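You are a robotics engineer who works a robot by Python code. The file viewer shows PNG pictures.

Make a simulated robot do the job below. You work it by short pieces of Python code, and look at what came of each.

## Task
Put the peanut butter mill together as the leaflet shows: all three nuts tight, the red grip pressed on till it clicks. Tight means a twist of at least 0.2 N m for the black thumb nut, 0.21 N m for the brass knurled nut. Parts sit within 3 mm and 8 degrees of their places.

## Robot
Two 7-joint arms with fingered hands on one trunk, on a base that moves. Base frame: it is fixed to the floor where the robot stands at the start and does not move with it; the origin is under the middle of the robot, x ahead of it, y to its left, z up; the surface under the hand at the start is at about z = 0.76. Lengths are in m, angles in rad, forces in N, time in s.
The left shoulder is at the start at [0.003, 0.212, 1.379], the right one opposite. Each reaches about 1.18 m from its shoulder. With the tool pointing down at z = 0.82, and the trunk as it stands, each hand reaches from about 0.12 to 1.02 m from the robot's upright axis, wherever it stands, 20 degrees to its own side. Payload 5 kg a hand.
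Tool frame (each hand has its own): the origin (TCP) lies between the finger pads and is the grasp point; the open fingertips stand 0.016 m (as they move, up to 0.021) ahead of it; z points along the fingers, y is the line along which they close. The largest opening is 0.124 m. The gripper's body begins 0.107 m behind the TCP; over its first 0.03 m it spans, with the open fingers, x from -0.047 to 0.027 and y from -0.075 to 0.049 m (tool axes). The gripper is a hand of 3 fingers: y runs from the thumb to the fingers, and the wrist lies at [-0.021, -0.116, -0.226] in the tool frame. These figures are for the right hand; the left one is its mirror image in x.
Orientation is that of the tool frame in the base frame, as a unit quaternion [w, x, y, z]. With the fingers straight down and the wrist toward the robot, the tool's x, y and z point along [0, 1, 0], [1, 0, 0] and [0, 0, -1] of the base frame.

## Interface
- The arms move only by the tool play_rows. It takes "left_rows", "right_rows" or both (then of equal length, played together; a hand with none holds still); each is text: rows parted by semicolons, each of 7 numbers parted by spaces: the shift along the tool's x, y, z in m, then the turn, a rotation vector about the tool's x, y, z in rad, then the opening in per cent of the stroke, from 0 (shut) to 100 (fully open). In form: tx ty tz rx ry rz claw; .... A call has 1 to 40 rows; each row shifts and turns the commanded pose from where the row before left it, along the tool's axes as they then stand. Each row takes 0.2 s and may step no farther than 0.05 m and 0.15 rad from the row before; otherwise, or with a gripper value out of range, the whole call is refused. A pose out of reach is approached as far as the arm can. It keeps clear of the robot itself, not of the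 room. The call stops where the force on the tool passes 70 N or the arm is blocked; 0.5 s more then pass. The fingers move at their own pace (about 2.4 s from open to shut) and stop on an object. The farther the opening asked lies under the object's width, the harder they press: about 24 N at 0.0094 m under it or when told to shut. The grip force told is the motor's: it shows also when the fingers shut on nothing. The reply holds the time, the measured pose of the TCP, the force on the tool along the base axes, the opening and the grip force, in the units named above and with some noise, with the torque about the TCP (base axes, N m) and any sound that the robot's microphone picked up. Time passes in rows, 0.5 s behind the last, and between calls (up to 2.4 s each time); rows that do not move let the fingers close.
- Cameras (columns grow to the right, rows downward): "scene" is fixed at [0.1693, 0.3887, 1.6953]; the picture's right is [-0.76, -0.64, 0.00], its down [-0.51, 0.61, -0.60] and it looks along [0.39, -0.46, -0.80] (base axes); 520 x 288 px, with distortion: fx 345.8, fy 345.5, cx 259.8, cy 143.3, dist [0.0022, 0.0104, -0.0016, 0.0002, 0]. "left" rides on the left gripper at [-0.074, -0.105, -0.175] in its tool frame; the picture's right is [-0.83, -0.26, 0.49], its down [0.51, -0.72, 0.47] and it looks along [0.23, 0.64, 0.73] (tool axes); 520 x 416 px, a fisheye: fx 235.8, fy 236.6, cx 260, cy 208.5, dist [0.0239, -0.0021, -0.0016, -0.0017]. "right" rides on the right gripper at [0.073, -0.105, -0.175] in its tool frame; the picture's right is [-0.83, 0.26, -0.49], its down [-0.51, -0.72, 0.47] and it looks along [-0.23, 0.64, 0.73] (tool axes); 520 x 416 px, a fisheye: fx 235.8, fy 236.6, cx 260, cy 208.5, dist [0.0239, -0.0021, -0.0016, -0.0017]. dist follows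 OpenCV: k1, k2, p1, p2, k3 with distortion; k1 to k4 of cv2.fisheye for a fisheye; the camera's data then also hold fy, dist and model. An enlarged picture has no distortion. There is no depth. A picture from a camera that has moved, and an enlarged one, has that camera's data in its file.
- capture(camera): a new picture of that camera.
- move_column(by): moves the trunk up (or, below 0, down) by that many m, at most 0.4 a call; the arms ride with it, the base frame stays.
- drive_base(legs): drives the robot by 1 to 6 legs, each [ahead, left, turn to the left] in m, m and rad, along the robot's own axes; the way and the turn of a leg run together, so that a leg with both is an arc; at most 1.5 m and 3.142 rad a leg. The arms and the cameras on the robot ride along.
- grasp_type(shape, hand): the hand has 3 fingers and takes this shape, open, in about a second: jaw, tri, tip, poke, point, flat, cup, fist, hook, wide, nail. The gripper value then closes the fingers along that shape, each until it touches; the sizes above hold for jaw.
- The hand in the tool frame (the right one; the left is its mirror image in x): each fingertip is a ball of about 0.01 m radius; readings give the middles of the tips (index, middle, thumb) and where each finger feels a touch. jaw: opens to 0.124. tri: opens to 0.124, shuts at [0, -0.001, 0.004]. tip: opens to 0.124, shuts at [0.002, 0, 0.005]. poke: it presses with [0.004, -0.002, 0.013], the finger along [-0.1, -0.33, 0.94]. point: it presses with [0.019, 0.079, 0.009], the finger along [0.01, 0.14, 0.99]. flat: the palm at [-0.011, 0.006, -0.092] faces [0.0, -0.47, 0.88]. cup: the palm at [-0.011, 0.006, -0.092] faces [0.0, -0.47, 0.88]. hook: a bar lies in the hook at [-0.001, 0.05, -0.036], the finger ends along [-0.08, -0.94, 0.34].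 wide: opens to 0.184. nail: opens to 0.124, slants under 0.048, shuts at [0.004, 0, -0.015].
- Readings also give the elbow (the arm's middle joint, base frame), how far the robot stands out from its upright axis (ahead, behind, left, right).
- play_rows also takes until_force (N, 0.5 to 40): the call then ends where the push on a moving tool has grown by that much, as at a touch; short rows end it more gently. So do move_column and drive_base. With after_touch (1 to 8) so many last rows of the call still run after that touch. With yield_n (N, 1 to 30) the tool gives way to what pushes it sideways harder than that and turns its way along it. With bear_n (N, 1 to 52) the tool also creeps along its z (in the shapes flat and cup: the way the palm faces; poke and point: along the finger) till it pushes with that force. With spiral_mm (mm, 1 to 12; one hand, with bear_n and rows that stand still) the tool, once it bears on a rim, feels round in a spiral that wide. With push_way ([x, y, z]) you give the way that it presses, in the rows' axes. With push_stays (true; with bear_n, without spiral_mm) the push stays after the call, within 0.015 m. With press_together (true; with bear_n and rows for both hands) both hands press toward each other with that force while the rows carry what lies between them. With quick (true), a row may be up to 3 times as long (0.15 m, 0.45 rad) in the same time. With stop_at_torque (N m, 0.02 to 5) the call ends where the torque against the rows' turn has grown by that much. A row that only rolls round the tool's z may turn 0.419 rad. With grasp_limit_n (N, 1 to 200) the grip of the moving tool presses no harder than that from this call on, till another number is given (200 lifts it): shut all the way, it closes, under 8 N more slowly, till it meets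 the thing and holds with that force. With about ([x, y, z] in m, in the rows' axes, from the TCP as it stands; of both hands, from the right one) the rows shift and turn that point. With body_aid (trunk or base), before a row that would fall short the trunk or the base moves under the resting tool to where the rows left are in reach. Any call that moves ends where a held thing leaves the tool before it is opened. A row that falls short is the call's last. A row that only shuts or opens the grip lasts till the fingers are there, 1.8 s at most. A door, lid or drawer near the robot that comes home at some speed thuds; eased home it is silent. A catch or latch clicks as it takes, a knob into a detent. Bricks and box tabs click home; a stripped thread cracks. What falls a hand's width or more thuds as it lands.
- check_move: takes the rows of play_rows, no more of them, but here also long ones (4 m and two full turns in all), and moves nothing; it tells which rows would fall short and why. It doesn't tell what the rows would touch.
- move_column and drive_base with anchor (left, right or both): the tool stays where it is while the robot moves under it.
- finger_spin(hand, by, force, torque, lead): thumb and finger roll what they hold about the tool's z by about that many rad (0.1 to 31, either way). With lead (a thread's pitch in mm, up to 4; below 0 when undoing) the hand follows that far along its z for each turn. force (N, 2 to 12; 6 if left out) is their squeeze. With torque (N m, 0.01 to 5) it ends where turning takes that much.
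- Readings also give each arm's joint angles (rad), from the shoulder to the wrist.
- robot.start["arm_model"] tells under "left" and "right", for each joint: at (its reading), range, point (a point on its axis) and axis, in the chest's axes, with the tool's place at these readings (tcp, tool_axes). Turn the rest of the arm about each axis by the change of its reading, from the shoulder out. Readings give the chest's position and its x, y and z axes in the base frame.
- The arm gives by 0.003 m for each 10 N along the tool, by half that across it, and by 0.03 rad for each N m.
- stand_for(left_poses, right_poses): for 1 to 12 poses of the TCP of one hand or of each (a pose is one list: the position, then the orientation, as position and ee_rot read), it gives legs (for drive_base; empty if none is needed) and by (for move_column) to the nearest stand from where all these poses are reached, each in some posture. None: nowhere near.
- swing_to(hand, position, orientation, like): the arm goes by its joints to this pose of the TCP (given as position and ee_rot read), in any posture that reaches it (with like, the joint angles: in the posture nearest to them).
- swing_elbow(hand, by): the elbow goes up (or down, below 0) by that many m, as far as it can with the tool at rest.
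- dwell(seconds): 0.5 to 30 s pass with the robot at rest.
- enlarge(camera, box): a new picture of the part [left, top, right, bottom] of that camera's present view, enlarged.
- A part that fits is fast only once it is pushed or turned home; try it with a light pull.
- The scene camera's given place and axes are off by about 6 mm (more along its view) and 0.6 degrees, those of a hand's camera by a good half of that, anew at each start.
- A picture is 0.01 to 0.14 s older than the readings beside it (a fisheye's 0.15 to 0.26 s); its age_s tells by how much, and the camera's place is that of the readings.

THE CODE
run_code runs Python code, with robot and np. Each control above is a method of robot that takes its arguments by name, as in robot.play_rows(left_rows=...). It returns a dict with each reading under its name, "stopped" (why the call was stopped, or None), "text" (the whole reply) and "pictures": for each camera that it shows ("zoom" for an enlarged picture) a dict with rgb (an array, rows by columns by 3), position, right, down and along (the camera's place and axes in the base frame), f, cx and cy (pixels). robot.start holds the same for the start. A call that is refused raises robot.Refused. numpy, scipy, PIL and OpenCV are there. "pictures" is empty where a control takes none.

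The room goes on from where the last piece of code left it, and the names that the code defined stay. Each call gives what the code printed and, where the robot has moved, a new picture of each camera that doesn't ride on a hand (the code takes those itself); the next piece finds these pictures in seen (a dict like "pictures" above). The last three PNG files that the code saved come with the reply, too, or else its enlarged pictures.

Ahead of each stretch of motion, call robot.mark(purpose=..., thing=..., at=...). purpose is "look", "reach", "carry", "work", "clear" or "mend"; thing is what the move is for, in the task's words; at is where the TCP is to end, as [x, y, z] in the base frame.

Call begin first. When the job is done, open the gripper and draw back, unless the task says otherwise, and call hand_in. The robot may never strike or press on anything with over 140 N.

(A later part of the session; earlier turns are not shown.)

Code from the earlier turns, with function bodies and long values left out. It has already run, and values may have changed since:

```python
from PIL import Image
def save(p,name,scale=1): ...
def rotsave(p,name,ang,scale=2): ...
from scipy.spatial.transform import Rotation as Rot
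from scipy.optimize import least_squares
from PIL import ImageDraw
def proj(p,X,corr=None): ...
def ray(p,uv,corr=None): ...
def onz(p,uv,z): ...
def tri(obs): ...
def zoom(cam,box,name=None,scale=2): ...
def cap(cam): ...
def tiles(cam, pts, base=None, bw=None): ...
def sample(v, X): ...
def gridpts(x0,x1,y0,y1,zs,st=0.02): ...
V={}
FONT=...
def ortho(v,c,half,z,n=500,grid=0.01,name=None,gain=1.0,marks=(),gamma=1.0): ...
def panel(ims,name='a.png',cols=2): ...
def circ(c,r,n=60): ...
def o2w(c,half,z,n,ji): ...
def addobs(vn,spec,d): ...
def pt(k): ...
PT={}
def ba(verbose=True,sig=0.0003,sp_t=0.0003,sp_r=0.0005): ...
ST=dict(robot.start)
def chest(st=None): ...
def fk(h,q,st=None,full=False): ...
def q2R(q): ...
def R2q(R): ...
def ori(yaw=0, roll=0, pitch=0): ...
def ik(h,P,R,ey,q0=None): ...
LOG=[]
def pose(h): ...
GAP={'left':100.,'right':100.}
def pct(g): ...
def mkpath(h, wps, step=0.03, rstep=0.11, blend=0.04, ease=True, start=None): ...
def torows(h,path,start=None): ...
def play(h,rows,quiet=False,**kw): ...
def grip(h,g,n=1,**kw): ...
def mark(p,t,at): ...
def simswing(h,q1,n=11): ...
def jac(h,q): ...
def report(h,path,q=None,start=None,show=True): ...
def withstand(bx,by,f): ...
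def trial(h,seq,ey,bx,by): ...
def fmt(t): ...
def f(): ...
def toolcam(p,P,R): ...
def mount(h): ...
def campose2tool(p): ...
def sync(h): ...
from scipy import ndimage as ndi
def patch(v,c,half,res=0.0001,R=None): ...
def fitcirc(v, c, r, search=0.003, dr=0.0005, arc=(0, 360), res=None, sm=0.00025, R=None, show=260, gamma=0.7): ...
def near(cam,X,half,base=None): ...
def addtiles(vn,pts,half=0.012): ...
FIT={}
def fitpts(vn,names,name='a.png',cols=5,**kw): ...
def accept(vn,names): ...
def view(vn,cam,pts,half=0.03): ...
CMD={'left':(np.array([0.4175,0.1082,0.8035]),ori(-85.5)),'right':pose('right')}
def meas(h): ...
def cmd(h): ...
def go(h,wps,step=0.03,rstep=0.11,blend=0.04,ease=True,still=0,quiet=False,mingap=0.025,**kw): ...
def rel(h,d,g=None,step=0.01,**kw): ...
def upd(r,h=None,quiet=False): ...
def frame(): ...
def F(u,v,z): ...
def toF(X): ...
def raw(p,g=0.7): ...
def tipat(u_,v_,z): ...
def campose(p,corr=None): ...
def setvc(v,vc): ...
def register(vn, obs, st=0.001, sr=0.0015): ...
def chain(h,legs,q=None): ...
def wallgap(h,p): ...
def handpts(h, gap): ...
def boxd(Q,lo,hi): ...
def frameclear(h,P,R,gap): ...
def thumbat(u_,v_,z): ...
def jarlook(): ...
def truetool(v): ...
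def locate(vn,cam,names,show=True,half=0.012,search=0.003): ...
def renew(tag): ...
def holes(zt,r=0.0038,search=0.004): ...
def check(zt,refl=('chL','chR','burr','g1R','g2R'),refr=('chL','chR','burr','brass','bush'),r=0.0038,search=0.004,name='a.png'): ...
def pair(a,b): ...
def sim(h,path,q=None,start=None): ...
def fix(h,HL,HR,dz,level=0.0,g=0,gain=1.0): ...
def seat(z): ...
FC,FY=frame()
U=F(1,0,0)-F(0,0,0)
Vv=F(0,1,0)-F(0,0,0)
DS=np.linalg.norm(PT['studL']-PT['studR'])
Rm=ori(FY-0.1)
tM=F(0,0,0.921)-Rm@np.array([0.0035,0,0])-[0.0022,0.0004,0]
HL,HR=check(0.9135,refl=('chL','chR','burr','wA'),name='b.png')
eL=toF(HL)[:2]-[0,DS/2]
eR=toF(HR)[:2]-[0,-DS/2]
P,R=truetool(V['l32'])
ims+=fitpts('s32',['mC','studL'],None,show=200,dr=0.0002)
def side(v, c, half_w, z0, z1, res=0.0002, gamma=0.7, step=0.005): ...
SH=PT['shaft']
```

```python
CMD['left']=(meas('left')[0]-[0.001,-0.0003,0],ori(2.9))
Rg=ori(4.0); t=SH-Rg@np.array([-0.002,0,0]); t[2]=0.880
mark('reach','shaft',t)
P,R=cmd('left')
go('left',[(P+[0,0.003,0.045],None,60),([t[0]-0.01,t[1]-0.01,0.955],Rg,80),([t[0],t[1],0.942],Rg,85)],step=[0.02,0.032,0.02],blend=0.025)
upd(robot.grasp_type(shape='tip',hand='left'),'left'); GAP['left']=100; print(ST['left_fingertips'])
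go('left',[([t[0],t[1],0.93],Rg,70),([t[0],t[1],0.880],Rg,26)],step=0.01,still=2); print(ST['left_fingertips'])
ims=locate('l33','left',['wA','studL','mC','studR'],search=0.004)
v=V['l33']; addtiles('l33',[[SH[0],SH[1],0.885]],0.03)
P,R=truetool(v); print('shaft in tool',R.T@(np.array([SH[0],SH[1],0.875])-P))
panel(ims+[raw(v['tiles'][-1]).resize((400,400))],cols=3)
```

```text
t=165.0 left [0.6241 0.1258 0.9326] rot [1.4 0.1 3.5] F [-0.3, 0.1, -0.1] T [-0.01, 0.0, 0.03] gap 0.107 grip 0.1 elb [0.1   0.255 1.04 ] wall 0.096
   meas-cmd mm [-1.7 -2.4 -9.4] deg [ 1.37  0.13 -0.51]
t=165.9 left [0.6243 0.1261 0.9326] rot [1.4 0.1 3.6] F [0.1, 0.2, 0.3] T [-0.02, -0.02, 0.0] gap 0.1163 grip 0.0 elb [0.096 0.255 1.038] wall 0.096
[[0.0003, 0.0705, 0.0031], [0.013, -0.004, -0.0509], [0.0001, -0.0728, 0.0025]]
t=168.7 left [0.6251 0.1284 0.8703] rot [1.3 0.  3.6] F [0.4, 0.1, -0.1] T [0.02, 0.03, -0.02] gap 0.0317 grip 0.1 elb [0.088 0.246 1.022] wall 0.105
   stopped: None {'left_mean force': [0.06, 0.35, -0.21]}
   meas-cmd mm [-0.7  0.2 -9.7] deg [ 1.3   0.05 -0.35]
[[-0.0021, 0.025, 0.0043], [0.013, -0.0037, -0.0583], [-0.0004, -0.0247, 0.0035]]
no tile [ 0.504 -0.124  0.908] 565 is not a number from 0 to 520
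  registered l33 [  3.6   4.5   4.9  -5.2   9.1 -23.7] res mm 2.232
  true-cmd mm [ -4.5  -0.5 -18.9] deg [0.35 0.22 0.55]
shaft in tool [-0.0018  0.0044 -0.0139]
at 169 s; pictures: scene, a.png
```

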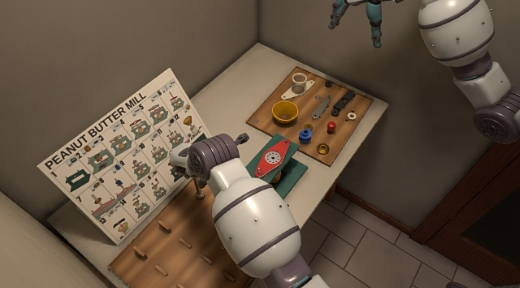

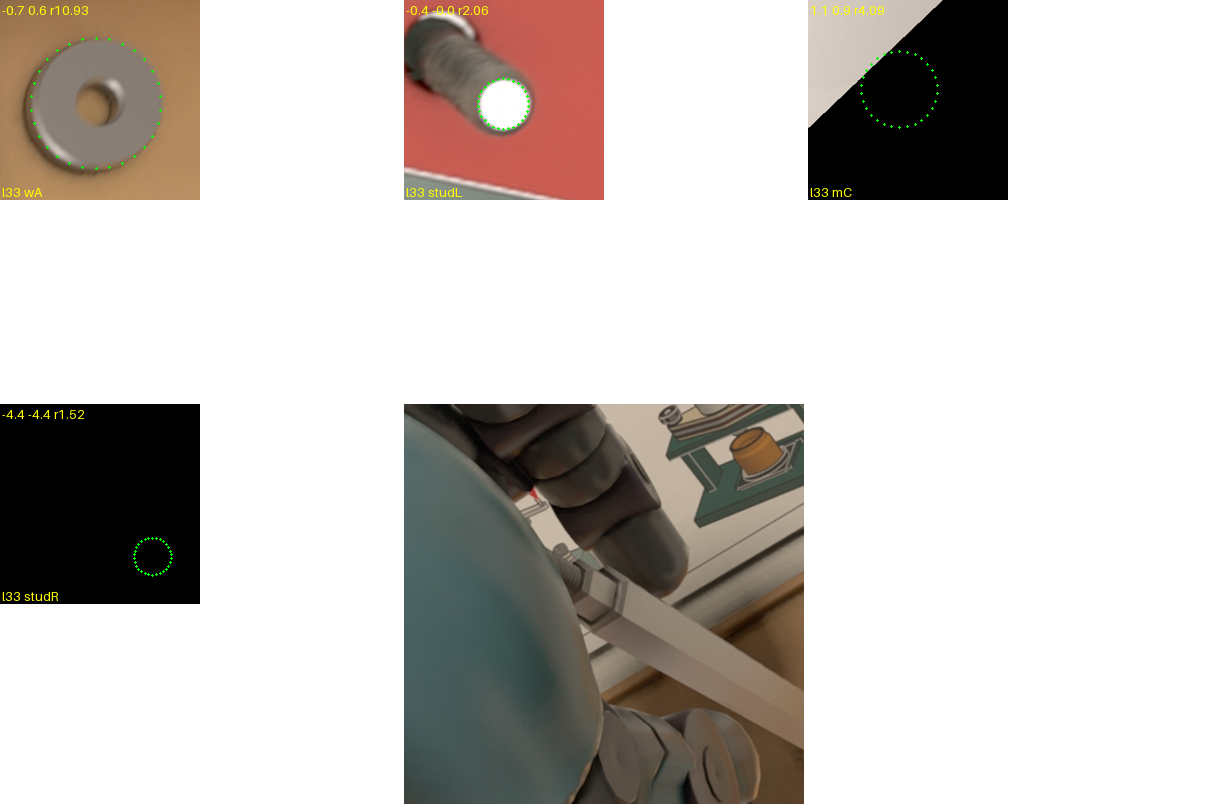

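```python
P,R=cmd('left'); CMD['left']=(P+[-0.0007,0,-0.0097],Rot.from_rotvec(np.radians([1.25,0,-0.3])).as_matrix()@R)
t=SH-Rg@np.array([-0.0013,0,0]); t[2]=0.880
go('left',[(t,Rg,20)],step=0.005,ease=False)
grip('left',0,grasp_limit_n=8); print(ST['left_fingertips'])
view('r34','right',[SH,[SH[0],SH[1],0.78]],0.02); view('s34','scene',[SH,[SH[0],SH[1],0.78]],0.02); view('l34','left',[[SH[0],SH[1],z] for z in (0.78,0.83,0.88)],0.02)
panel([side(V[vn],SH,0.03,0.755,0.925,res=0.0003) for vn in ['l34','r34','s34']],cols=3)
```

```text
t=169.7 left [0.6266 0.1281 0.8805] rot [0.1 0.2 4.1] F [0.0, 0.1, -0.1] T [-0.02, 0.01, 0.01] gap 0.0239 grip 0.2 elb [0.09  0.244 1.024] wall 0.106
   meas-cmd mm [0.7 0.6 0.5] deg [0.07 0.25 0.05]
t=171.2 left [0.6267 0.1282 0.8782] rot [0.1 0.2 4.1] F [-0.1, -0.4, 0.3] T [0.0, -0.06, -0.03] gap 0.0058 grip 8.1 elb [0.09  0.244 1.024] wall 0.106
   stopped: None {'left_mean force': [0.33, -0.08, 0.22], 'left_touch': [[-0.003, 0.0048, 0.0056], None, [-0.0014, -0.0075, 0.0027]]}
[[-0.0032, 0.012, 0.006], [0.0129, -0.0044, -0.0642], [-0.001, -0.0146, 0.0023]]
at 171 s; pictures: scene, a.png
```

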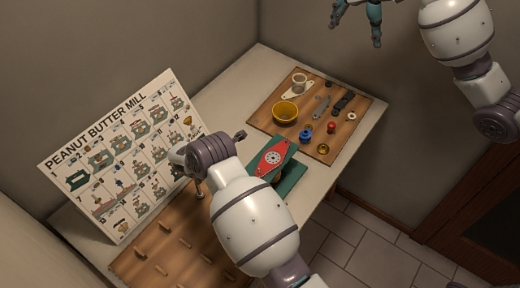

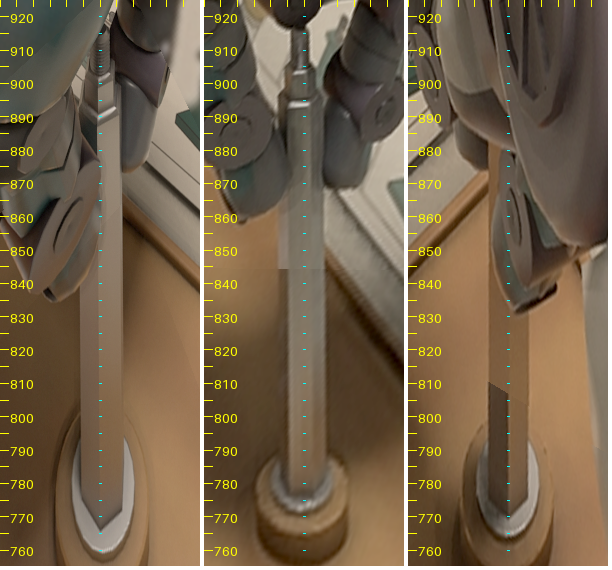

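```python
P,R=cmd('left'); Rm=ori(FY)
tM=PT['mC']-Rm@np.array([-0.002,-0.0012,0])-[0.0015,0,0]; tM[2]=1.006
mark('carry','shaft',[tM[0],tM[1],0.985])
go('left',[(P+[0,0,0.035],None,0),([0.595,0.04,1.012],Rm,0),(tM+[0.01,0.003,0.006],None,0),(tM,None,0)],step=[0.008,0.025,0.022,0.008],blend=[0.01,0.06,0.008],still=3)
print(ST['left_fingertips'])
MC=PT['mC']
def three(zs,refl=('chL','chR','burr','wA','studR'),refr=('chL','chR','burr','brass','studR')):
    for vn,cam,ref in [('lp','left',refl),('rp','right',refr)]:
        view(vn,cam,[PT[k] for k in ref],0.013); addtiles(vn,[[MC[0],MC[1],z] for z in zs],0.022)
        fitpts(vn,ref,None,dr=0.00015,search=0.003); register(vn,[(PT[k],FIT[(vn,k)]) for k in ref],st=0.0012,sr=0.0018)
    view('sp','scene',[[MC[0],MC[1],z] for z in zs],0.022)
three((0.89,0.92,0.96,1.0))
panel([side(V[vn],MC,0.03,0.865,1.05,res=0.0002) for vn in ['lp','rp','sp']],cols=3)
```

```text
t=175.8 left [ 0.5002 -0.0557  1.0067] rot [-0.1  0.1  3.8] F [-0.4, 0.4, -0.9] T [0.0, 0.0, 0.0] gap 0.0049 grip 7.7 elb [0.083 0.184 1.004] wall 0.166
   stopped: None {'left_mean force': [0.16, -0.05, -1.07], 'left_touch': [[-0.0028, 0.0052, 0.0064], None, [-0.0013, -0.0073, 0.0042]]}
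   meas-cmd mm [0.6 0.3 0.7] deg [-0.08  0.08  0.28]
[[-0.0032, 0.012, 0.006], [0.0133, -0.003, -0.0715], [-0.0015, -0.0147, 0.0035]]
  registered lp [-0.2  0.1 -0.9 -0.4 -1.3  0.4] res mm 0.16799999999999998
  registered rp [ 0.2  0.1 -0.1 -0.4  0.6  0.7] res mm 0.08399999999999999
at 176 s; pictures: scene, a.png
```

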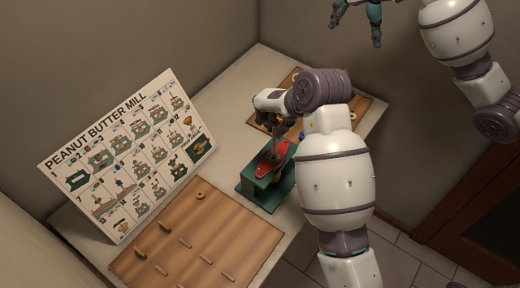

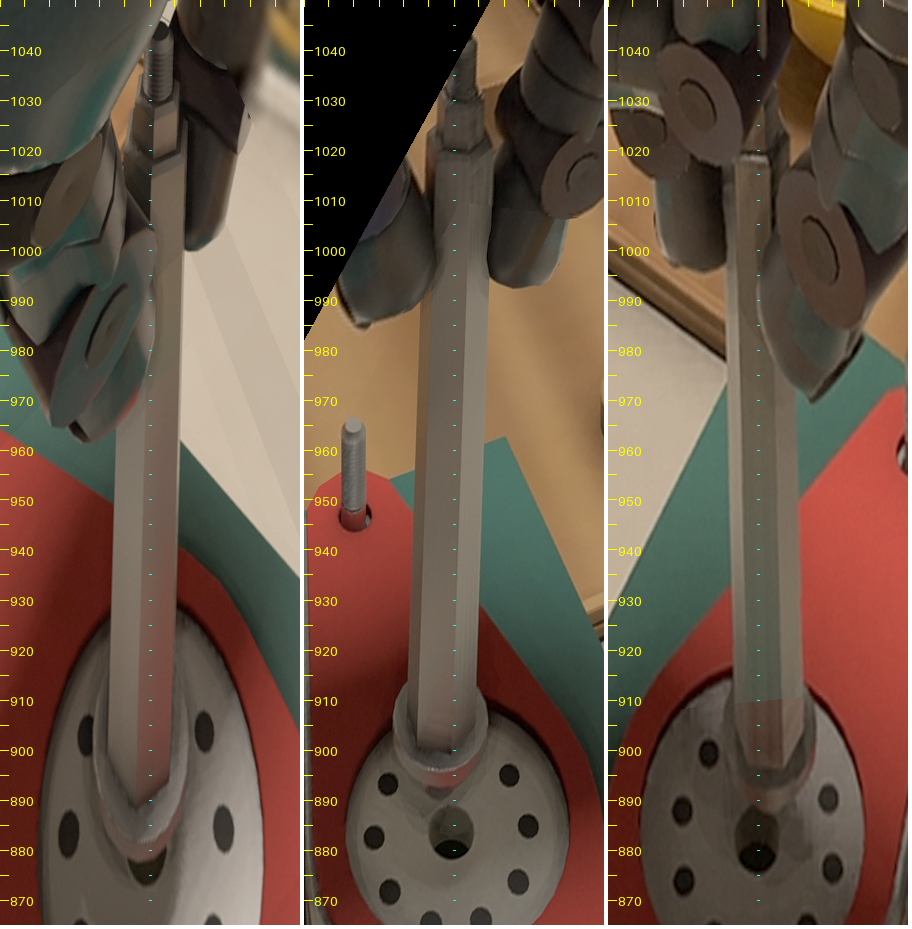

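```python
def lateral(v,c,z,hw,search=0.005,dz=0.003):
    # sideways place of an upright bar's two edges at height z, seen from v; gives a point on the middle ray
    C,_=campose(v); n=np.array([c[0]-C[0],c[1]-C[1],0]); n/=np.linalg.norm(n); e=np.array([n[1],-n[0],0]); res=0.00005
    s=np.arange(-hw[1]-search-.001,hw[1]+search+.001,res); zz=np.arange(z-dz,z+dz,0.0002)
    X=np.array([c[0],c[1],0])+s[None,:,None]*e+zz[:,None,None]*np.array([0,0,1.])
    f=np.log(sample(v,X).astype(float)+12).mean(0); g=np.sqrt((ndi.gaussian_filter1d(f,4,axis=0,order=1)**2).sum(1))**0.5
    best=max(((np.interp(o-w,s,g)+np.interp(o+w,s,g),o,w) for o in np.arange(-search,search,res) for w in np.arange(hw[0],hw[1],res)))
    return np.array([c[0],c[1],z])+best[1]*e,e,best[1],best[2]
def axis(vns,c,zs,hw=(0.0058,0.0071),search=0.005,verbose=True):
    A=[];b=[]
    for vn,zl in zip(vns,zs):
        for z in zl:
            X,e,o,w=lateral(V[vn],c,z,hw,search); A.append([e[0],e[1],e[0]*(z-0.882),e[1]*(z-0.882)]); b.append(o)
    A=np.array(A); b=np.array(b); s=least_squares(lambda x:(A@x-b)/0.0001,np.linalg.lstsq(A,b,rcond=None)[0],loss='cauchy'); x=s.x
    if verbose: print('  axis: foot off mm',(x[:2]*1000).round(2),'lean deg',np.degrees(x[2:]).round(2),'res',((A@x-b)*1000).round(2))
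    return np.array([c[0]+x[0],c[1]+x[1],0.882]),np.array([x[2],x[3],1.])
B,D=axis(['lp','rp','sp'],MC,[(0.925,0.935,0.945,0.955),(0.92,0.935,0.96,0.97,0.98),(0.92,0.935,0.95,0.96)])
ims=[];ob=[]
for vn in ['lp','rp','sp']:
    cc,rr,o=fitcirc(V[vn],B+D*0.024,0.0093,search=0.002,dr=0.0003); ims.append(o); ob.append((V[vn],proj(V[vn],cc)))
print(tri(ob),B+D*0.024)
for vn in ['rp','sp']: ims+=fitpts(vn,['mC'],None,dr=0.0002,search=0.002)
panel(ims,cols=5)
```

```text
axis: foot off mm [-3.7   0.21] lean deg [ 1.97 -0.37] res [ 0.01  0.03  0.04  0.01 -0.07 -1.15 -0.03 -0.03  0.01  0.   -0.06 -1.42 -0.01]
(array([ 0.4972, -0.058 ,  0.9076]), [0.00020514627214284498, 0.00018699806164844095, 6.693170165754576e-05]) [ 0.4971 -0.058   0.906 ]
at 176 s; pictures: a.png
```

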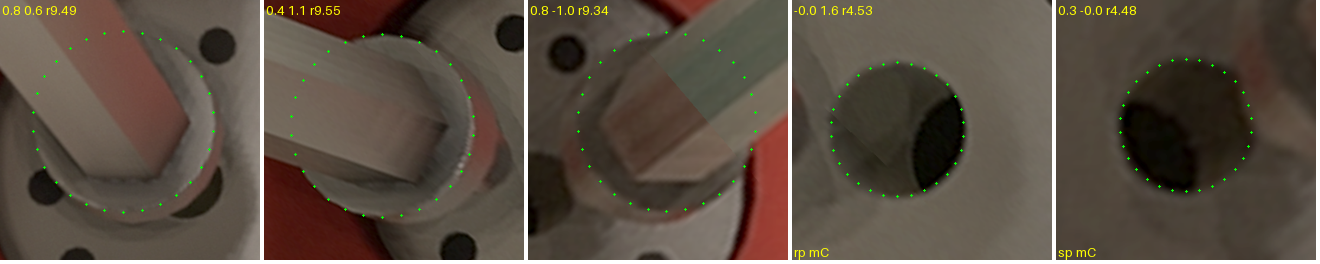

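```python
print(tri([(V[a],FIT[(a,'mC')]) for a in ('rp','sp')]))
TG=MC+[-0.0001,0.0005,0]
def upright(h,B,D,TG,dz,g=0,zref=0.895,**kw):
    D=D/np.linalg.norm(D); w=np.cross(D,[0,0,1.]); Q=Rot.from_rotvec(w).as_matrix()
    c=B+D*(zref-B[2])/D[2]; P,R=cmd(h); cn=np.array([TG[0],TG[1],zref+dz])
    return go(h,[(cn+Q@(P-c),Q@R,g)],step=0.003,ease=False,still=2,**kw)
upright('left',B,D,TG,-0.006)
three((0.89,0.92,0.96,1.0))
B,D=axis(['lp','rp','sp'],MC,[(0.92,0.93,0.94,0.95),(0.915,0.925,0.955,0.965,0.975),(0.915,0.925,0.935,0.955)])
panel([side(V[vn],MC,0.03,0.865,0.965,res=0.0002) for vn in ['lp','rp','sp']],cols=3)
```

```text
(array([ 0.4997, -0.0574,  0.8829]), [4.9859094352448135e-05, 4.9859094352340636e-05])
t=176.9 left [ 0.4993 -0.0552  1.0011] rot [-0.5 -1.8  3.6] F [0.6, 0.0, -1.0] T [0.0, -0.02, 0.0] gap 0.0049 grip 7.8 elb [0.072 0.191 0.992] wall 0.158
   stopped: None {'left_mean force': [-0.11, -0.44, -0.75], 'left_touch': [[-0.0031, 0.0052, 0.0059], None, [-0.0021, -0.0063, 0.0039]]}
   meas-cmd mm [ 0.4 -0.3  1.1] deg [-0.07  0.17  0.12]
  registered lp [ 0.4 -2.5 -0.6 -2.4  0.1  0.2] res mm 0.144
  registered rp [ 0.3  0.1  0.3 -0.6 -0.   0.7] res mm 0.132
  axis: foot off mm [-0.07  1.02] lean deg [-0.04  0.03] res [ 0.01 -0.05 -0.06 -0.07  0.24  0.24  0.06  0.05 -0.    0.01  0.01  0.02  0.07]
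at 177 s; pictures: scene, a.png
```

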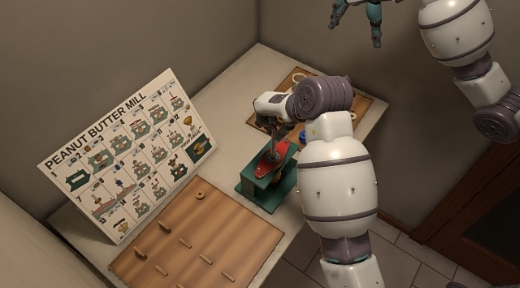

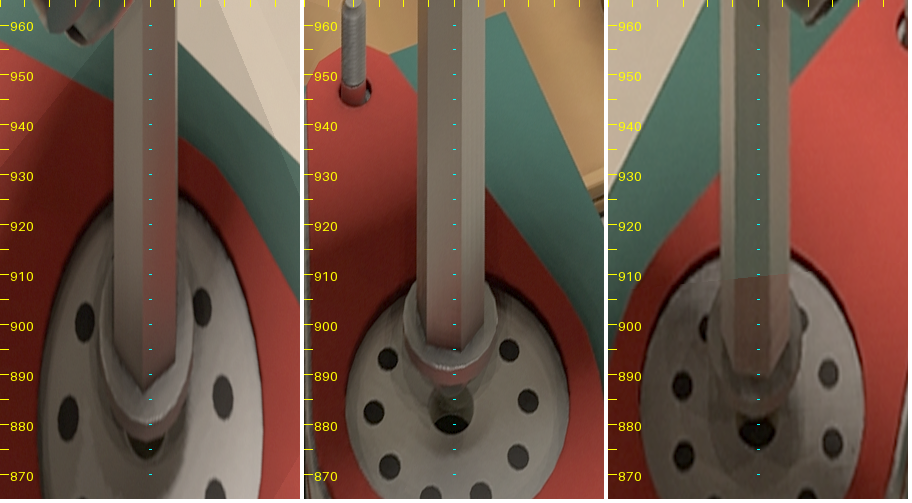

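```python
P,R=cmd('left'); d=np.array([-0.00015,-0.00035,0])
go('left',[(P+d+[0,0,-0.002],None,0),(P+d+[0,0,-0.021],None,0)],step=0.003,blend=0,ease=False,until_force=2.2)
print('sunk',P[2]-cmd('left')[0][2])
three((0.89,0.92,0.96,1.0))
B,D=axis(['lp','rp','sp'],MC,[(0.91,0.92,0.93,0.94),(0.905,0.915,0.925,0.955,0.965),(0.905,0.915,0.925,0.935)])
panel([side(V[vn],MC,0.03,0.865,0.965,res=0.0002) for vn in ['lp','rp','sp']],cols=3)
```

```text
t=179.0 left [ 0.4989 -0.055   0.986 ] rot [-0.6 -1.9  3.6] F [-0.4, -0.4, -1.9] T [-0.01, -0.01, -0.02] gap 0.0034 grip 7.8 elb [0.068 0.195 0.988] wall 0.154
   stopped: stopped in row 8 (left hand): the force on the tool changed by as much as was asked; the commanded pose now lies on the row's line, as far along as the tool got {'left_touch': [[-0.0024, 0.0043, 0.0048], None, [-0.0011, -0.0084, 0.0034]]}
   meas-cmd mm [0.1 0.3 0. ] deg [-0.14  0.09  0.12]
sunk 0.014016930510589498
  registered lp [ 1.6 -0.5  0.7 -2.8 -0.7  1.2] res mm 0.132
  registered rp [-1.3 -0.1  0.3 -0.5 -1.2  0.4] res mm 0.06
  axis: foot off mm [-0.48  0.75] lean deg [-0.34 -0.17] res [ 0.48  0.07  0.01 -0.   -0.75 -0.04 -0.04 -0.03  0.02 -2.36 -0.04 -1.28 -1.31]
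at 179 s; pictures: scene, a.png
```

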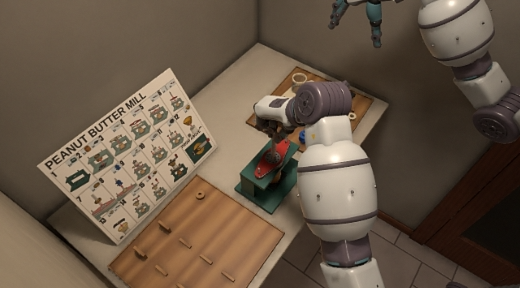

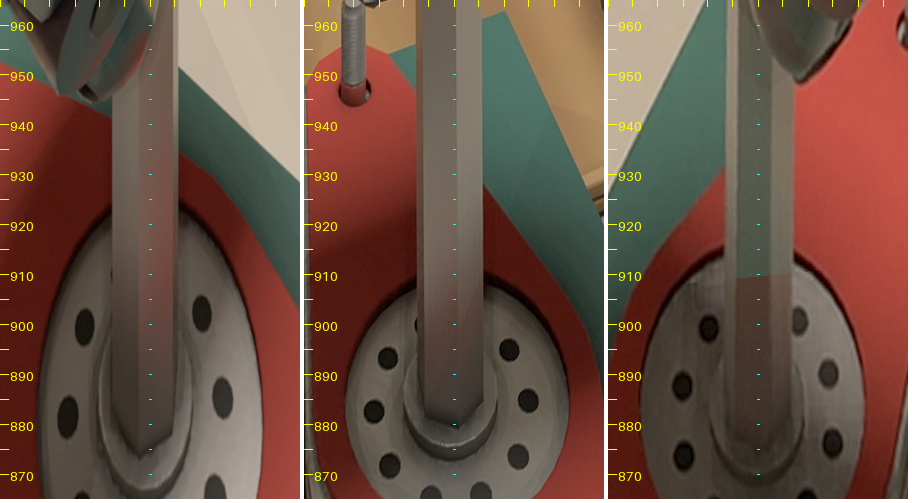

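```python
P,R=cmd('left'); PARK=np.array([0.60,0.155,0.98]); RPARK=ori(-42)
mark('clear','shaft',PARK)
grip('left',30)
wp=[(P+[0,0,0.062],None,30),([0.55,0.06,1.04],ori(-20),30)]
go('left',wp,step=[0.016,0.028],blend=0.012,mingap=0.03)
upd(robot.swing_elbow(hand='left',by=-0.05),'left'); print(ST['left_joint angles'])
go('left',[(PARK,RPARK,30)],mingap=0.04,still=1)
q=np.array(ST['left_joint angles']); Pl,Rl=fk('left',q); c0=np.array(ST['chest position'])
for a in np.linspace(0,1,11)[1:]:
    st=dict(ST); st['chest position']=c0+[0,0.096*a,0]
    for i in range(3):
        p,r,pts,axs=fk('left',q,st,True); J=np.r_[np.cross(axs,p-pts).T,axs.T]; q=q+np.linalg.pinv(J)@np.r_[Pl-p,Rot.from_matrix(Rl@r.T).as_rotvec()]
        if q[1]<0.22: nz=np.linalg.svd(J)[2][-1]; q=q+nz*np.clip((0.22-q[1])/nz[1],-.05,.05)
e=fk('left',q,st,True)[2][3]; print('after drive: elbow',e,'gap',wallgap('left',e)-.092,q.round(2))
l=cap('left'); panel([raw(l),raw(near('left',F(0,0,0.95),0.05))])
```

```text
t=180.6 left [ 0.4994 -0.0546  0.9853] rot [-0.4 -1.9  3.6] F [0.7, -0.1, -0.7] T [-0.04, -0.02, -0.06] gap 0.0367 grip 0.1 elb [0.068 0.195 0.988] wall 0.154
   stopped: None {'left_mean force': [0.07, -0.1, 1.02]}
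t=183.0 left [0.5507 0.0587 1.0396] rot [  0.1   0.1 -20. ] F [-0.3, -0.8, -0.9] T [0.0, 0.01, -0.01] gap 0.0369 grip 0.0 elb [0.095 0.275 1.046] wall 0.075
   meas-cmd mm [ 0.7 -1.3 -0.4] deg [0.09 0.07 0.05]
t=184.5 left [0.5509 0.059  1.0398] rot [ -0.1   0.1 -19.6] F [0.7, 0.3, 0.5] T [-0.04, 0.02, 0.01] gap 0.0369 grip 0.0 elb [0.092 0.149 1.002] wall 0.201
[0.705, 0.117, -0.061, 1.71, 0.321, -1.655, -0.183]
t=186.1 left [0.5997 0.1553 0.9794] rot [ -0.2   0.2 -42.1] F [0.0, 0.1, 1.1] T [0.02, -0.01, 0.01] gap 0.037 grip 0.0 elb [0.115 0.246 1.05 ] wall 0.106
   meas-cmd mm [-0.3  0.3 -0.6] deg [-0.14  0.31 -0.1 ]
after drive: elbow [0.1228 0.2975 1.0389] gap [0.0546] [ 0.8   0.24 -0.18  1.4   0.68 -1.48 -0.52]
at 186 s; pictures: scene, a.png
```

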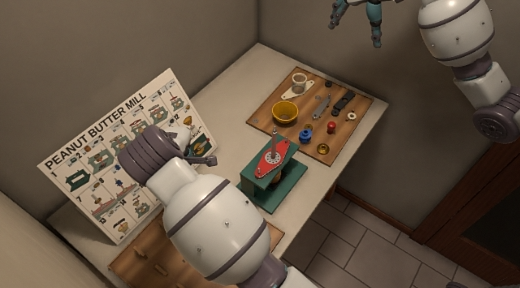

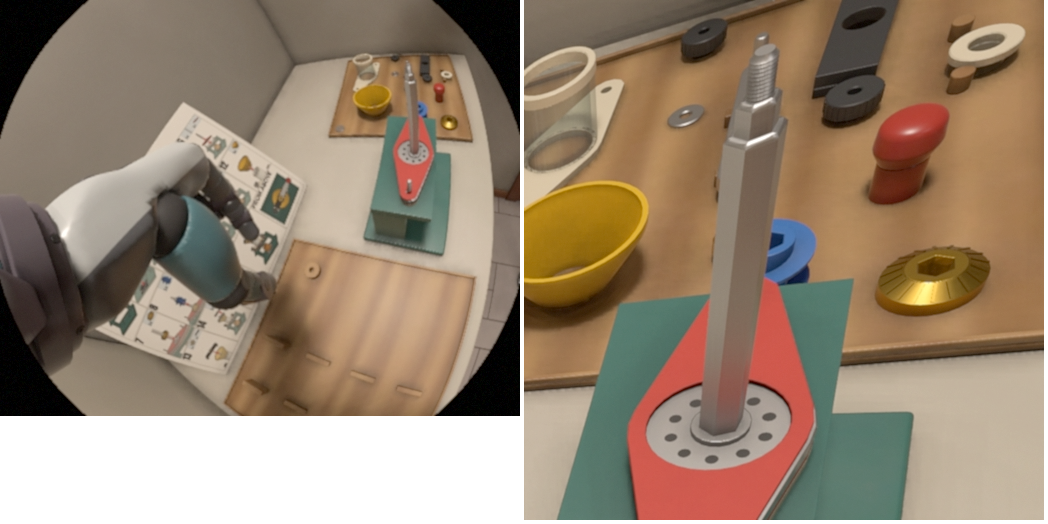

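```python
mark('reach','brass burr (room for the right elbow)',[0.442,-0.252,0.77])
r=upd(robot.drive_base(legs=[[0.0,0.103,0.0]],anchor='left')); print(r['robot x, y, heading'],r['stands out'],r['right_joint angles'],r['left_joint angles'])
CMD['right']=(meas('right')[0],ori(0)); print(meas('right'))
```

```text
t=188.9 left [0.5994 0.1552 0.9793] rot [ -0.3   0.2 -41.9] F [0.6, -0.8, -0.6] T [-0.01, 0.01, 0.04] gap 0.037 grip 0.0 elb [0.122 0.302 1.036] wall 0.050
t=188.9 right [ 0.5082 -0.3284  1.0858] rot [0.2 0.  0. ] F [0.8, -0.7, 0.1] T [-0.01, -0.02, -0.02] gap 0.1235 grip 0.1 elb [ 0.07  -0.382  1.011] wall 0.149
[-0.2028, -0.0154, -0.001] [0.86, 0.26, 0.394, 0.441] [0.67, 0.33, 0.002, 1.862, 0.335, -1.749, 0.094] [0.799, 0.234, -0.19, 1.401, 0.674, -1.478, -0.506]
(array([ 0.5082, -0.3284,  1.0858]), array([[ 0.    ,  1.    ,  0.    ],
       [ 1.    ,  0.    ,  0.0028],
       [ 0.0028,  0.    , -1.    ]]))
at 189 s; pictures: scene
```

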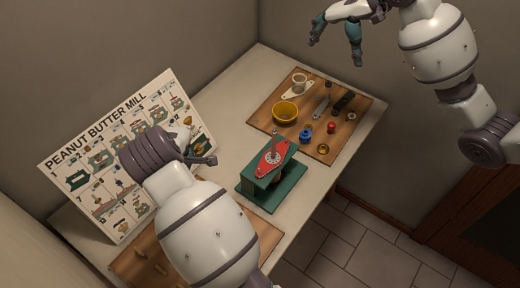

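```python
s=cap('scene'); l=cap('left'); r=cap('right')
panel([raw(s).resize((1040,576),Image.BICUBIC)],'a.png',1)
panel([raw(l).resize((910,728),Image.BICUBIC),raw(r).resize((910,728),Image.BICUBIC)],'b.png',2)
pts=[[x,y,0.775] for x in np.arange(0.41,0.72,0.015) for y in np.arange(-0.55,-0.17,0.015)]
V['r40']=tiles('right',pts)
ortho(V['r40'],(0.565,-0.36),(0.165,0.19),0.775,n=1100,grid=0.02,name='c.png',gamma=0.7)
print(len(V['r40']['tiles']))
```

```text
13
at 189 s; pictures: a.png, b.png, c.png
```

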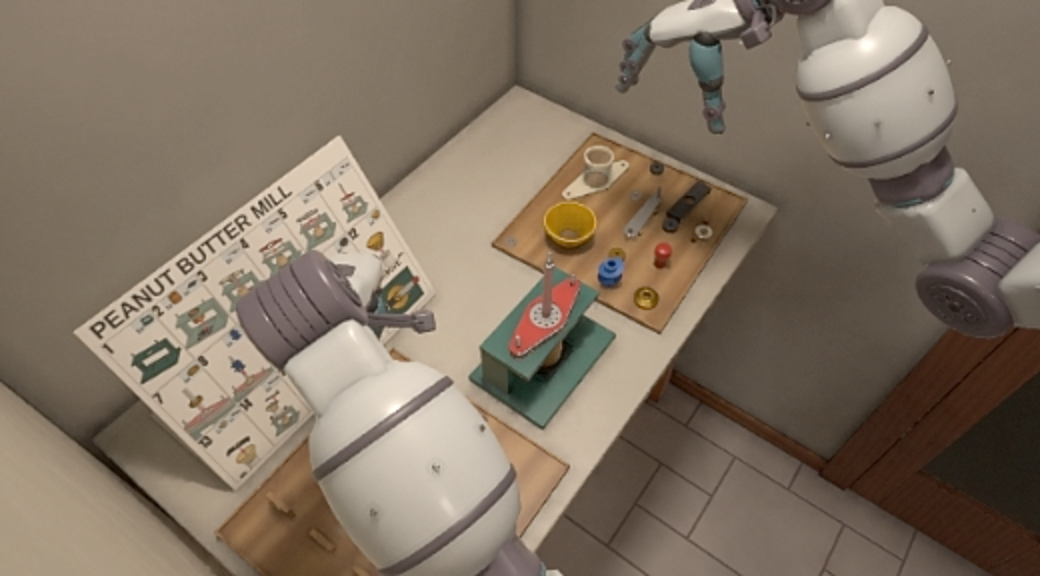

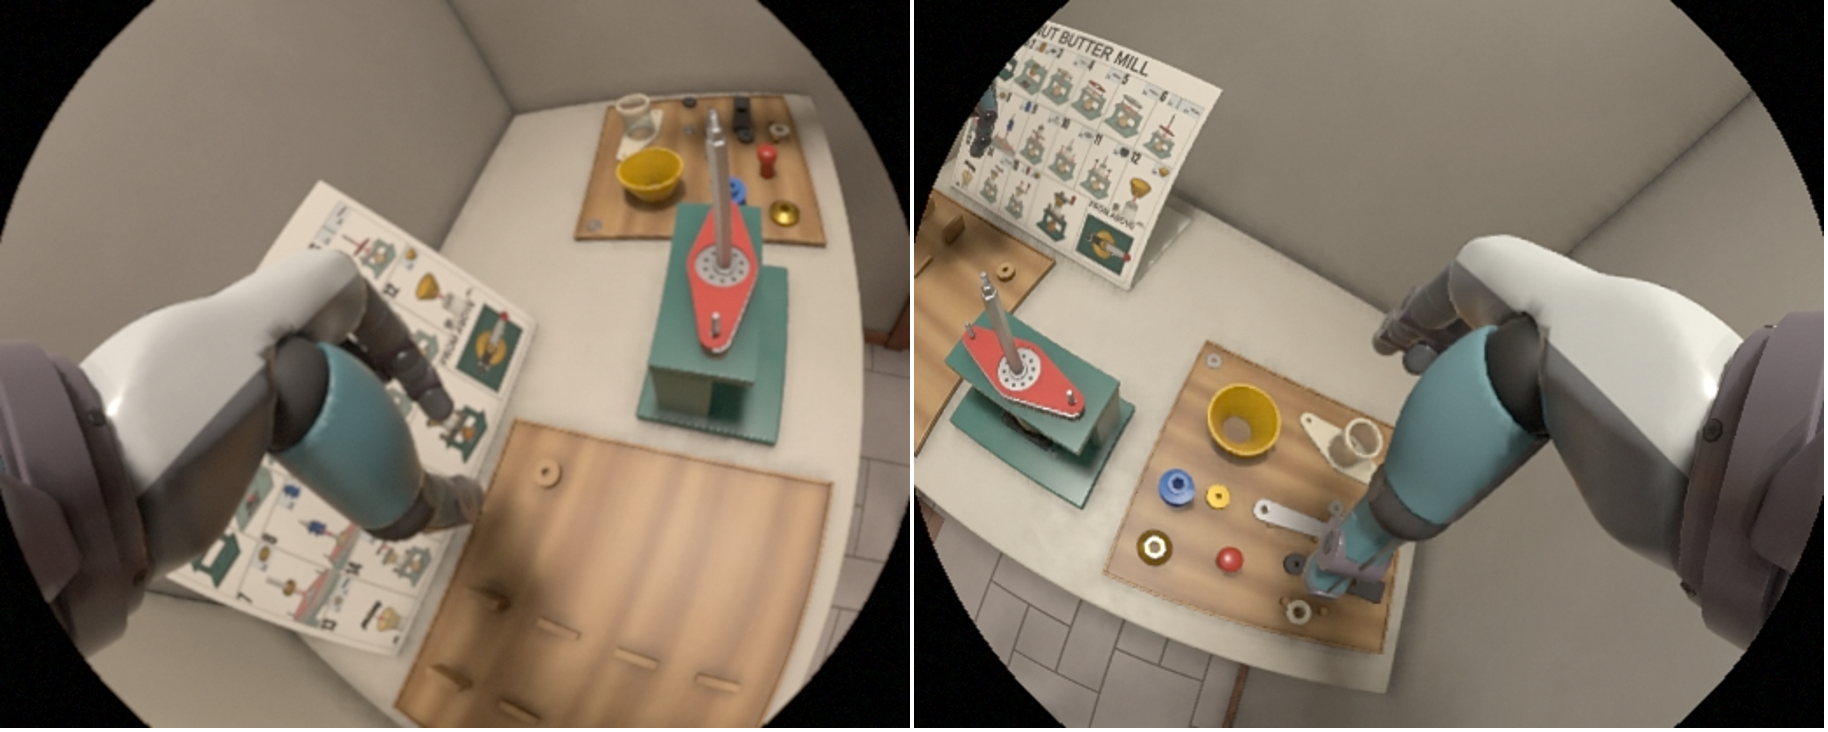

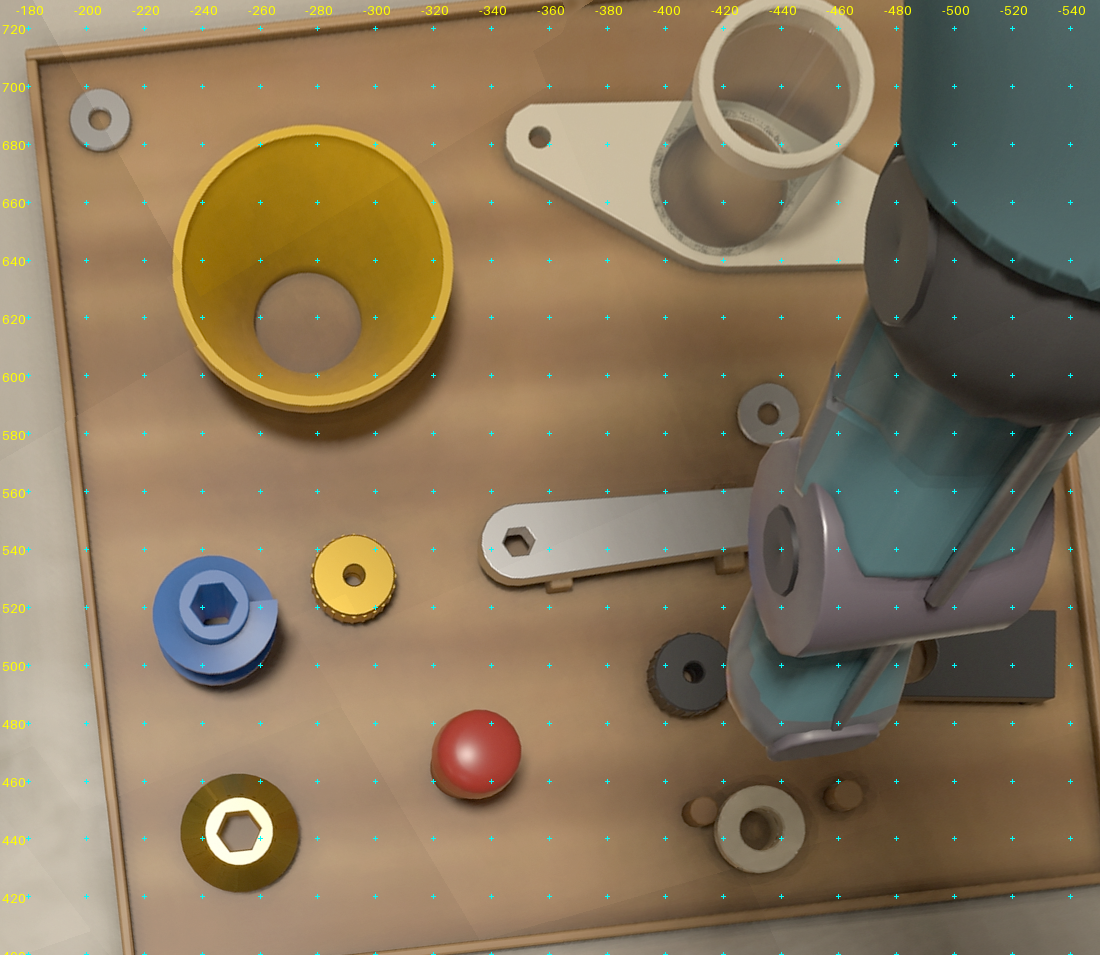

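```python
SH=np.array([0.4996,-0.0574,1.002])
view('r41','right',[PT['burr'],PT['auger'],PT['crHex']],0.022); addtiles('r41',[SH+[0,0,.01]],0.018)
view('l41','left',[SH+[0,0,.008]],0.018)
view('s41','scene',[SH+[0,0,.008]],0.018)
ims=[ortho(V['r41'],PT['burr'],0.012,PT['burr'][2],n=480,grid=0.005),ortho(V['r41'],PT['auger'],0.012,PT['auger'][2],n=480,grid=0.005),ortho(V['r41'],PT['crHex'],0.012,PT['crHex'][2],n=480,grid=0.005)]
ims+=[ortho(V[k],SH,0.012,1.002,n=480,grid=0.005,gamma=.7) for k in('r41','l41','s41')]
panel(ims,'a.png',3)
panel([side(V[k],SH,0.015,0.975,1.03,res=0.0001) for k in('r41','l41','s41')],'b.png',3)
for k in('r41','l41','s41'):
    C=campose(V[k])[0]; d=C-SH; print(k,C,np.degrees(np.arctan2(d[1],d[0])),np.degrees(np.arctan2(d[2],np.hypot(*d[:2]))))
```

```text
r41 [ 0.4014 -0.2572  1.2594] -116.16265597931297 49.146518745024714
l41 [0.4707 0.1711 1.1557] 97.20077548320819 33.7211067514217
s41 [0.1728 0.3876 1.6907] 126.29610406741081 51.281537532909624
at 189 s; pictures: a.png, b.png
```

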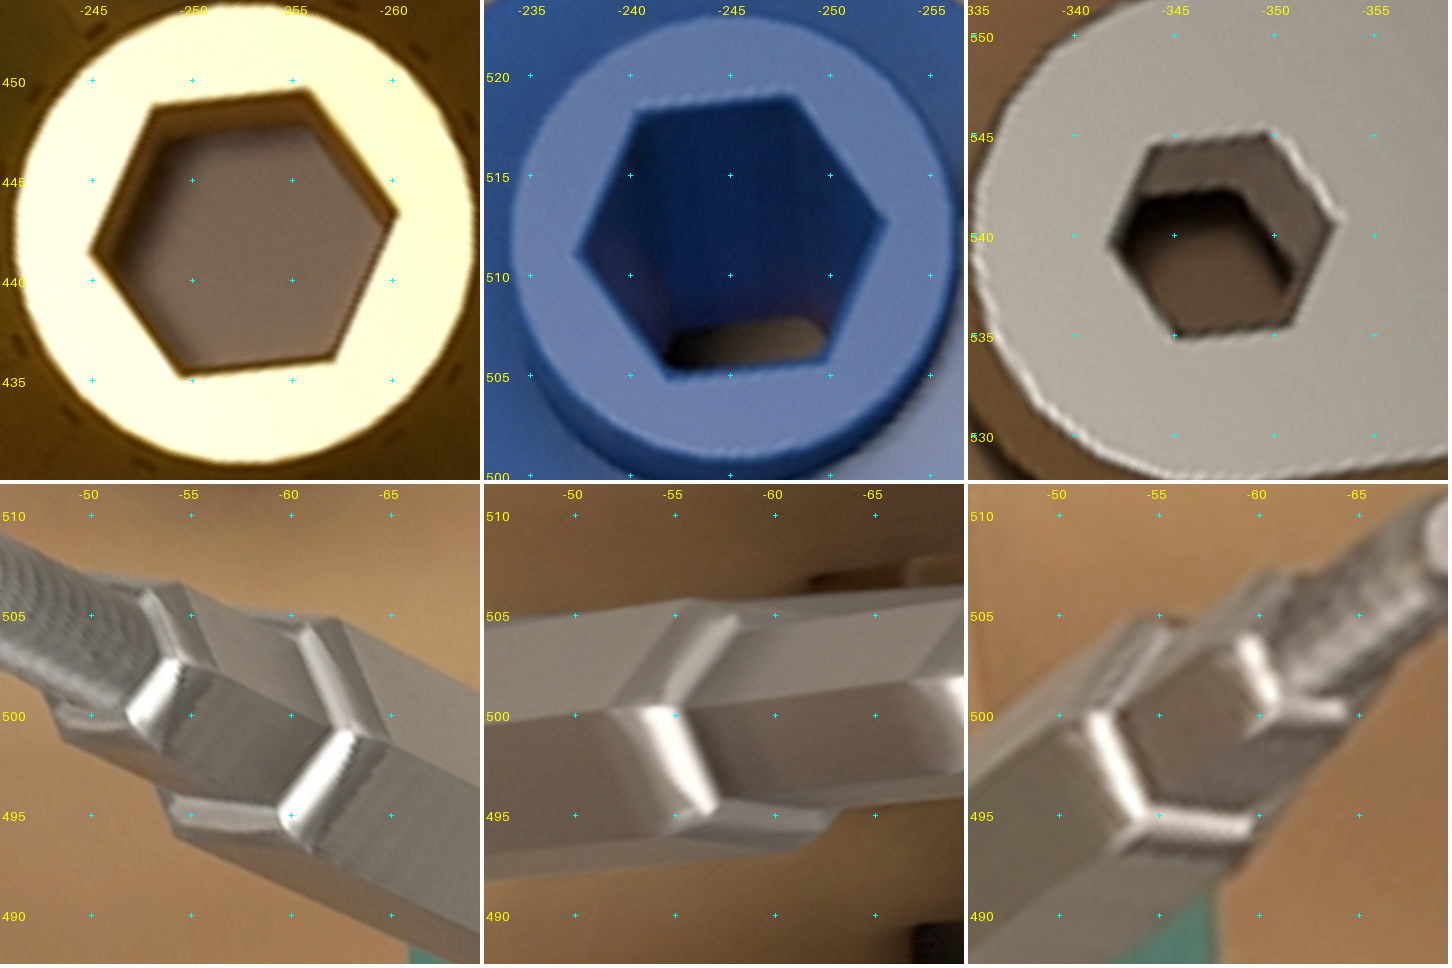

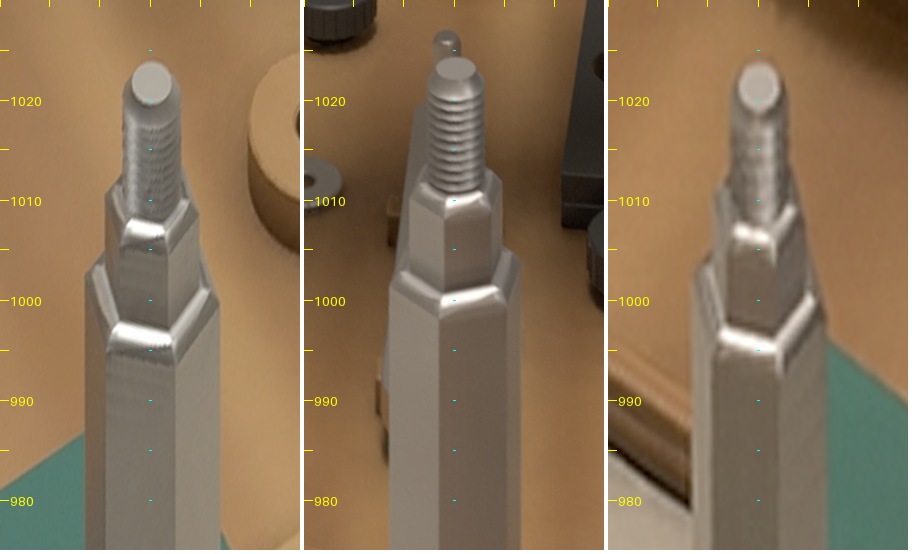

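```python
B=PT['burr']
mark('reach','brass burr',[B[0],B[1],0.785])
r=robot.grasp_type(shape='nail',hand='right'); upd(r,'right'); print(r['text'])
for yaw in (0,10,20):
    p=mkpath('right',[(B+[0,0,0.09],ori(yaw),38),(B+[0,0,0.0],ori(yaw),38),(B+[0,0,0.27],ori(yaw),38),(SH+[0,0,0.05],ori(yaw-14),38),(SH+[0,0,-.1],ori(yaw-14,25),38)],start=cmd('right')); report('right',p,start=cmd('right'))
print(ori(0,25))
```

```text
t=189.8 right [ 0.5093 -0.3286  1.0855] rot [0.2 0.  0. ] F [0.7, -0.1, -0.2] T [0.0, 0.02, 0.01] gap 0.1161 grip 0.1 elb [ 0.07  -0.382  1.011] wall 0.149
t: 189.8
left_position: [0.6005, 0.1567, 0.9785]
left_ee_rot: [0.001, 0.913, 0.407, -0.003]
left_contact_force: [0.4, -0.7, -0.2]
left_ft_torque: [0.01, -0.02, 0.03]
left_finger_gap: 0.037
left_grasp_force: 0.0
left_shape: tip
left_fingertips: [[-0.0013, 0.0272, 0.0054], [0.0125, -0.0042, -0.0572], [0.0007, -0.0285, 0.0041]]
left_joint angles: [0.799, 0.234, -0.19, 1.401, 0.674, -1.478, -0.506]
left_elbow: [0.1219, 0.3022, 1.0365]
right_position: [0.5093, -0.3286, 1.0855]
right_ee_rot: [-0.001, 0.707, 0.707, 0.001]
right_contact_force: [0.7, -0.1, -0.2]
right_ft_torque: [0.0, 0.02, 0.01]
right_finger_gap: 0.1161
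right_grasp_force: 0.1
right_shape: nail
right_fingertips: [[-0.0003, 0.0712, 0.0029], [-0.0134, -0.0034, -0.0522], [0.0008, -0.0718, 0.002]]
right_joint angles: [0.67, 0.33, 0.002, 1.862, 0.335, -1.749, 0.094]
right_elbow: [0.0695, -0.3816, 1.0113]
trunk travel left (down, up): [-0.563, 0.001]
robot x, y, heading: [-0.2028, -0.0152, 0.001]
stands out: [0.861, 0.26, 0.394, 0.441]
chest position: [-0.2179, -0.0127, 1.381]
chest axes: [[0.9927, 0.0009, -0.1207], [-0.0009, 1.0, 0.0], [0.1207, 0.0002, 0.9927]]
stops so far: 1
  sim: rows 31 elbow gap 0.152 wrist gap 0.196 joint margin 0.18 end elbow [-0.012 -0.329  0.949] q [ 0.46  0.25 -0.42  1.8   0.22 -1.24  0.89]
  sim: rows 31 elbow gap 0.152 wrist gap 0.195 joint margin 0.24 end elbow [-0.009 -0.321  0.948] q [ 0.46  0.23 -0.35  1.76  0.37 -1.23  0.64]
  sim: rows 31 elbow gap 0.148 wrist gap 0.194 joint margin 0.27 end elbow [ 0.001 -0.318  0.952] q [ 0.48  0.22 -0.3   1.71  0.52 -1.24  0.41]
[[ 0.      1.      0.    ]
 [ 0.9063  0.      0.4226]
 [ 0.4226  0.     -0.9063]]
at 190 s; pictures: scene
```

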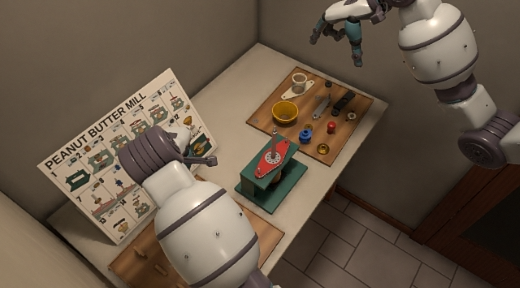

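```python
r=go('right',[(B+[-0.003,0.0,0.115],ori(36),38),(B+[-0.003,0,0.055],ori(40),38)],still=2,step=0.035)
print(ST['right_fingertips'])
P,R=cmd('right')
view('r42','right',[PT['burr'],PT['auger'],P+R@[0,.028,0],P+R@[0,-.028,0]],0.025)
view('l42','left',[P,P+[0,0,.04],PT['burr']],0.045); view('s42','scene',[P,P+[0,0,.04],PT['burr']],0.045)
panel([raw(V['r42']).resize((780,624),Image.BICUBIC),side(V['s42'],P,0.07,0.76,0.91,res=0.00025),side(V['l42'],P,0.07,0.76,0.91,res=0.00025)],'a.png',2)
```

```text
t=195.0 right [ 0.4401 -0.2516  0.8365] rot [-0.1  0.2 39.9] F [-0.4, 0.0, 1.0] T [0.02, 0.02, -0.02] gap 0.0473 grip 0.1 elb [-0.06  -0.384  0.95 ] wall 0.146
   stopped: None {'right_mean force': [0.12, -0.06, 0.14]}
   meas-cmd mm [1.  0.7 0.8] deg [-0.16  0.2  -0.05]
[[0.0033, 0.0329, -0.0151], [-0.0135, -0.0045, -0.0575], [0.0032, -0.033, -0.0175]]
at 195 s; pictures: scene, a.png
```

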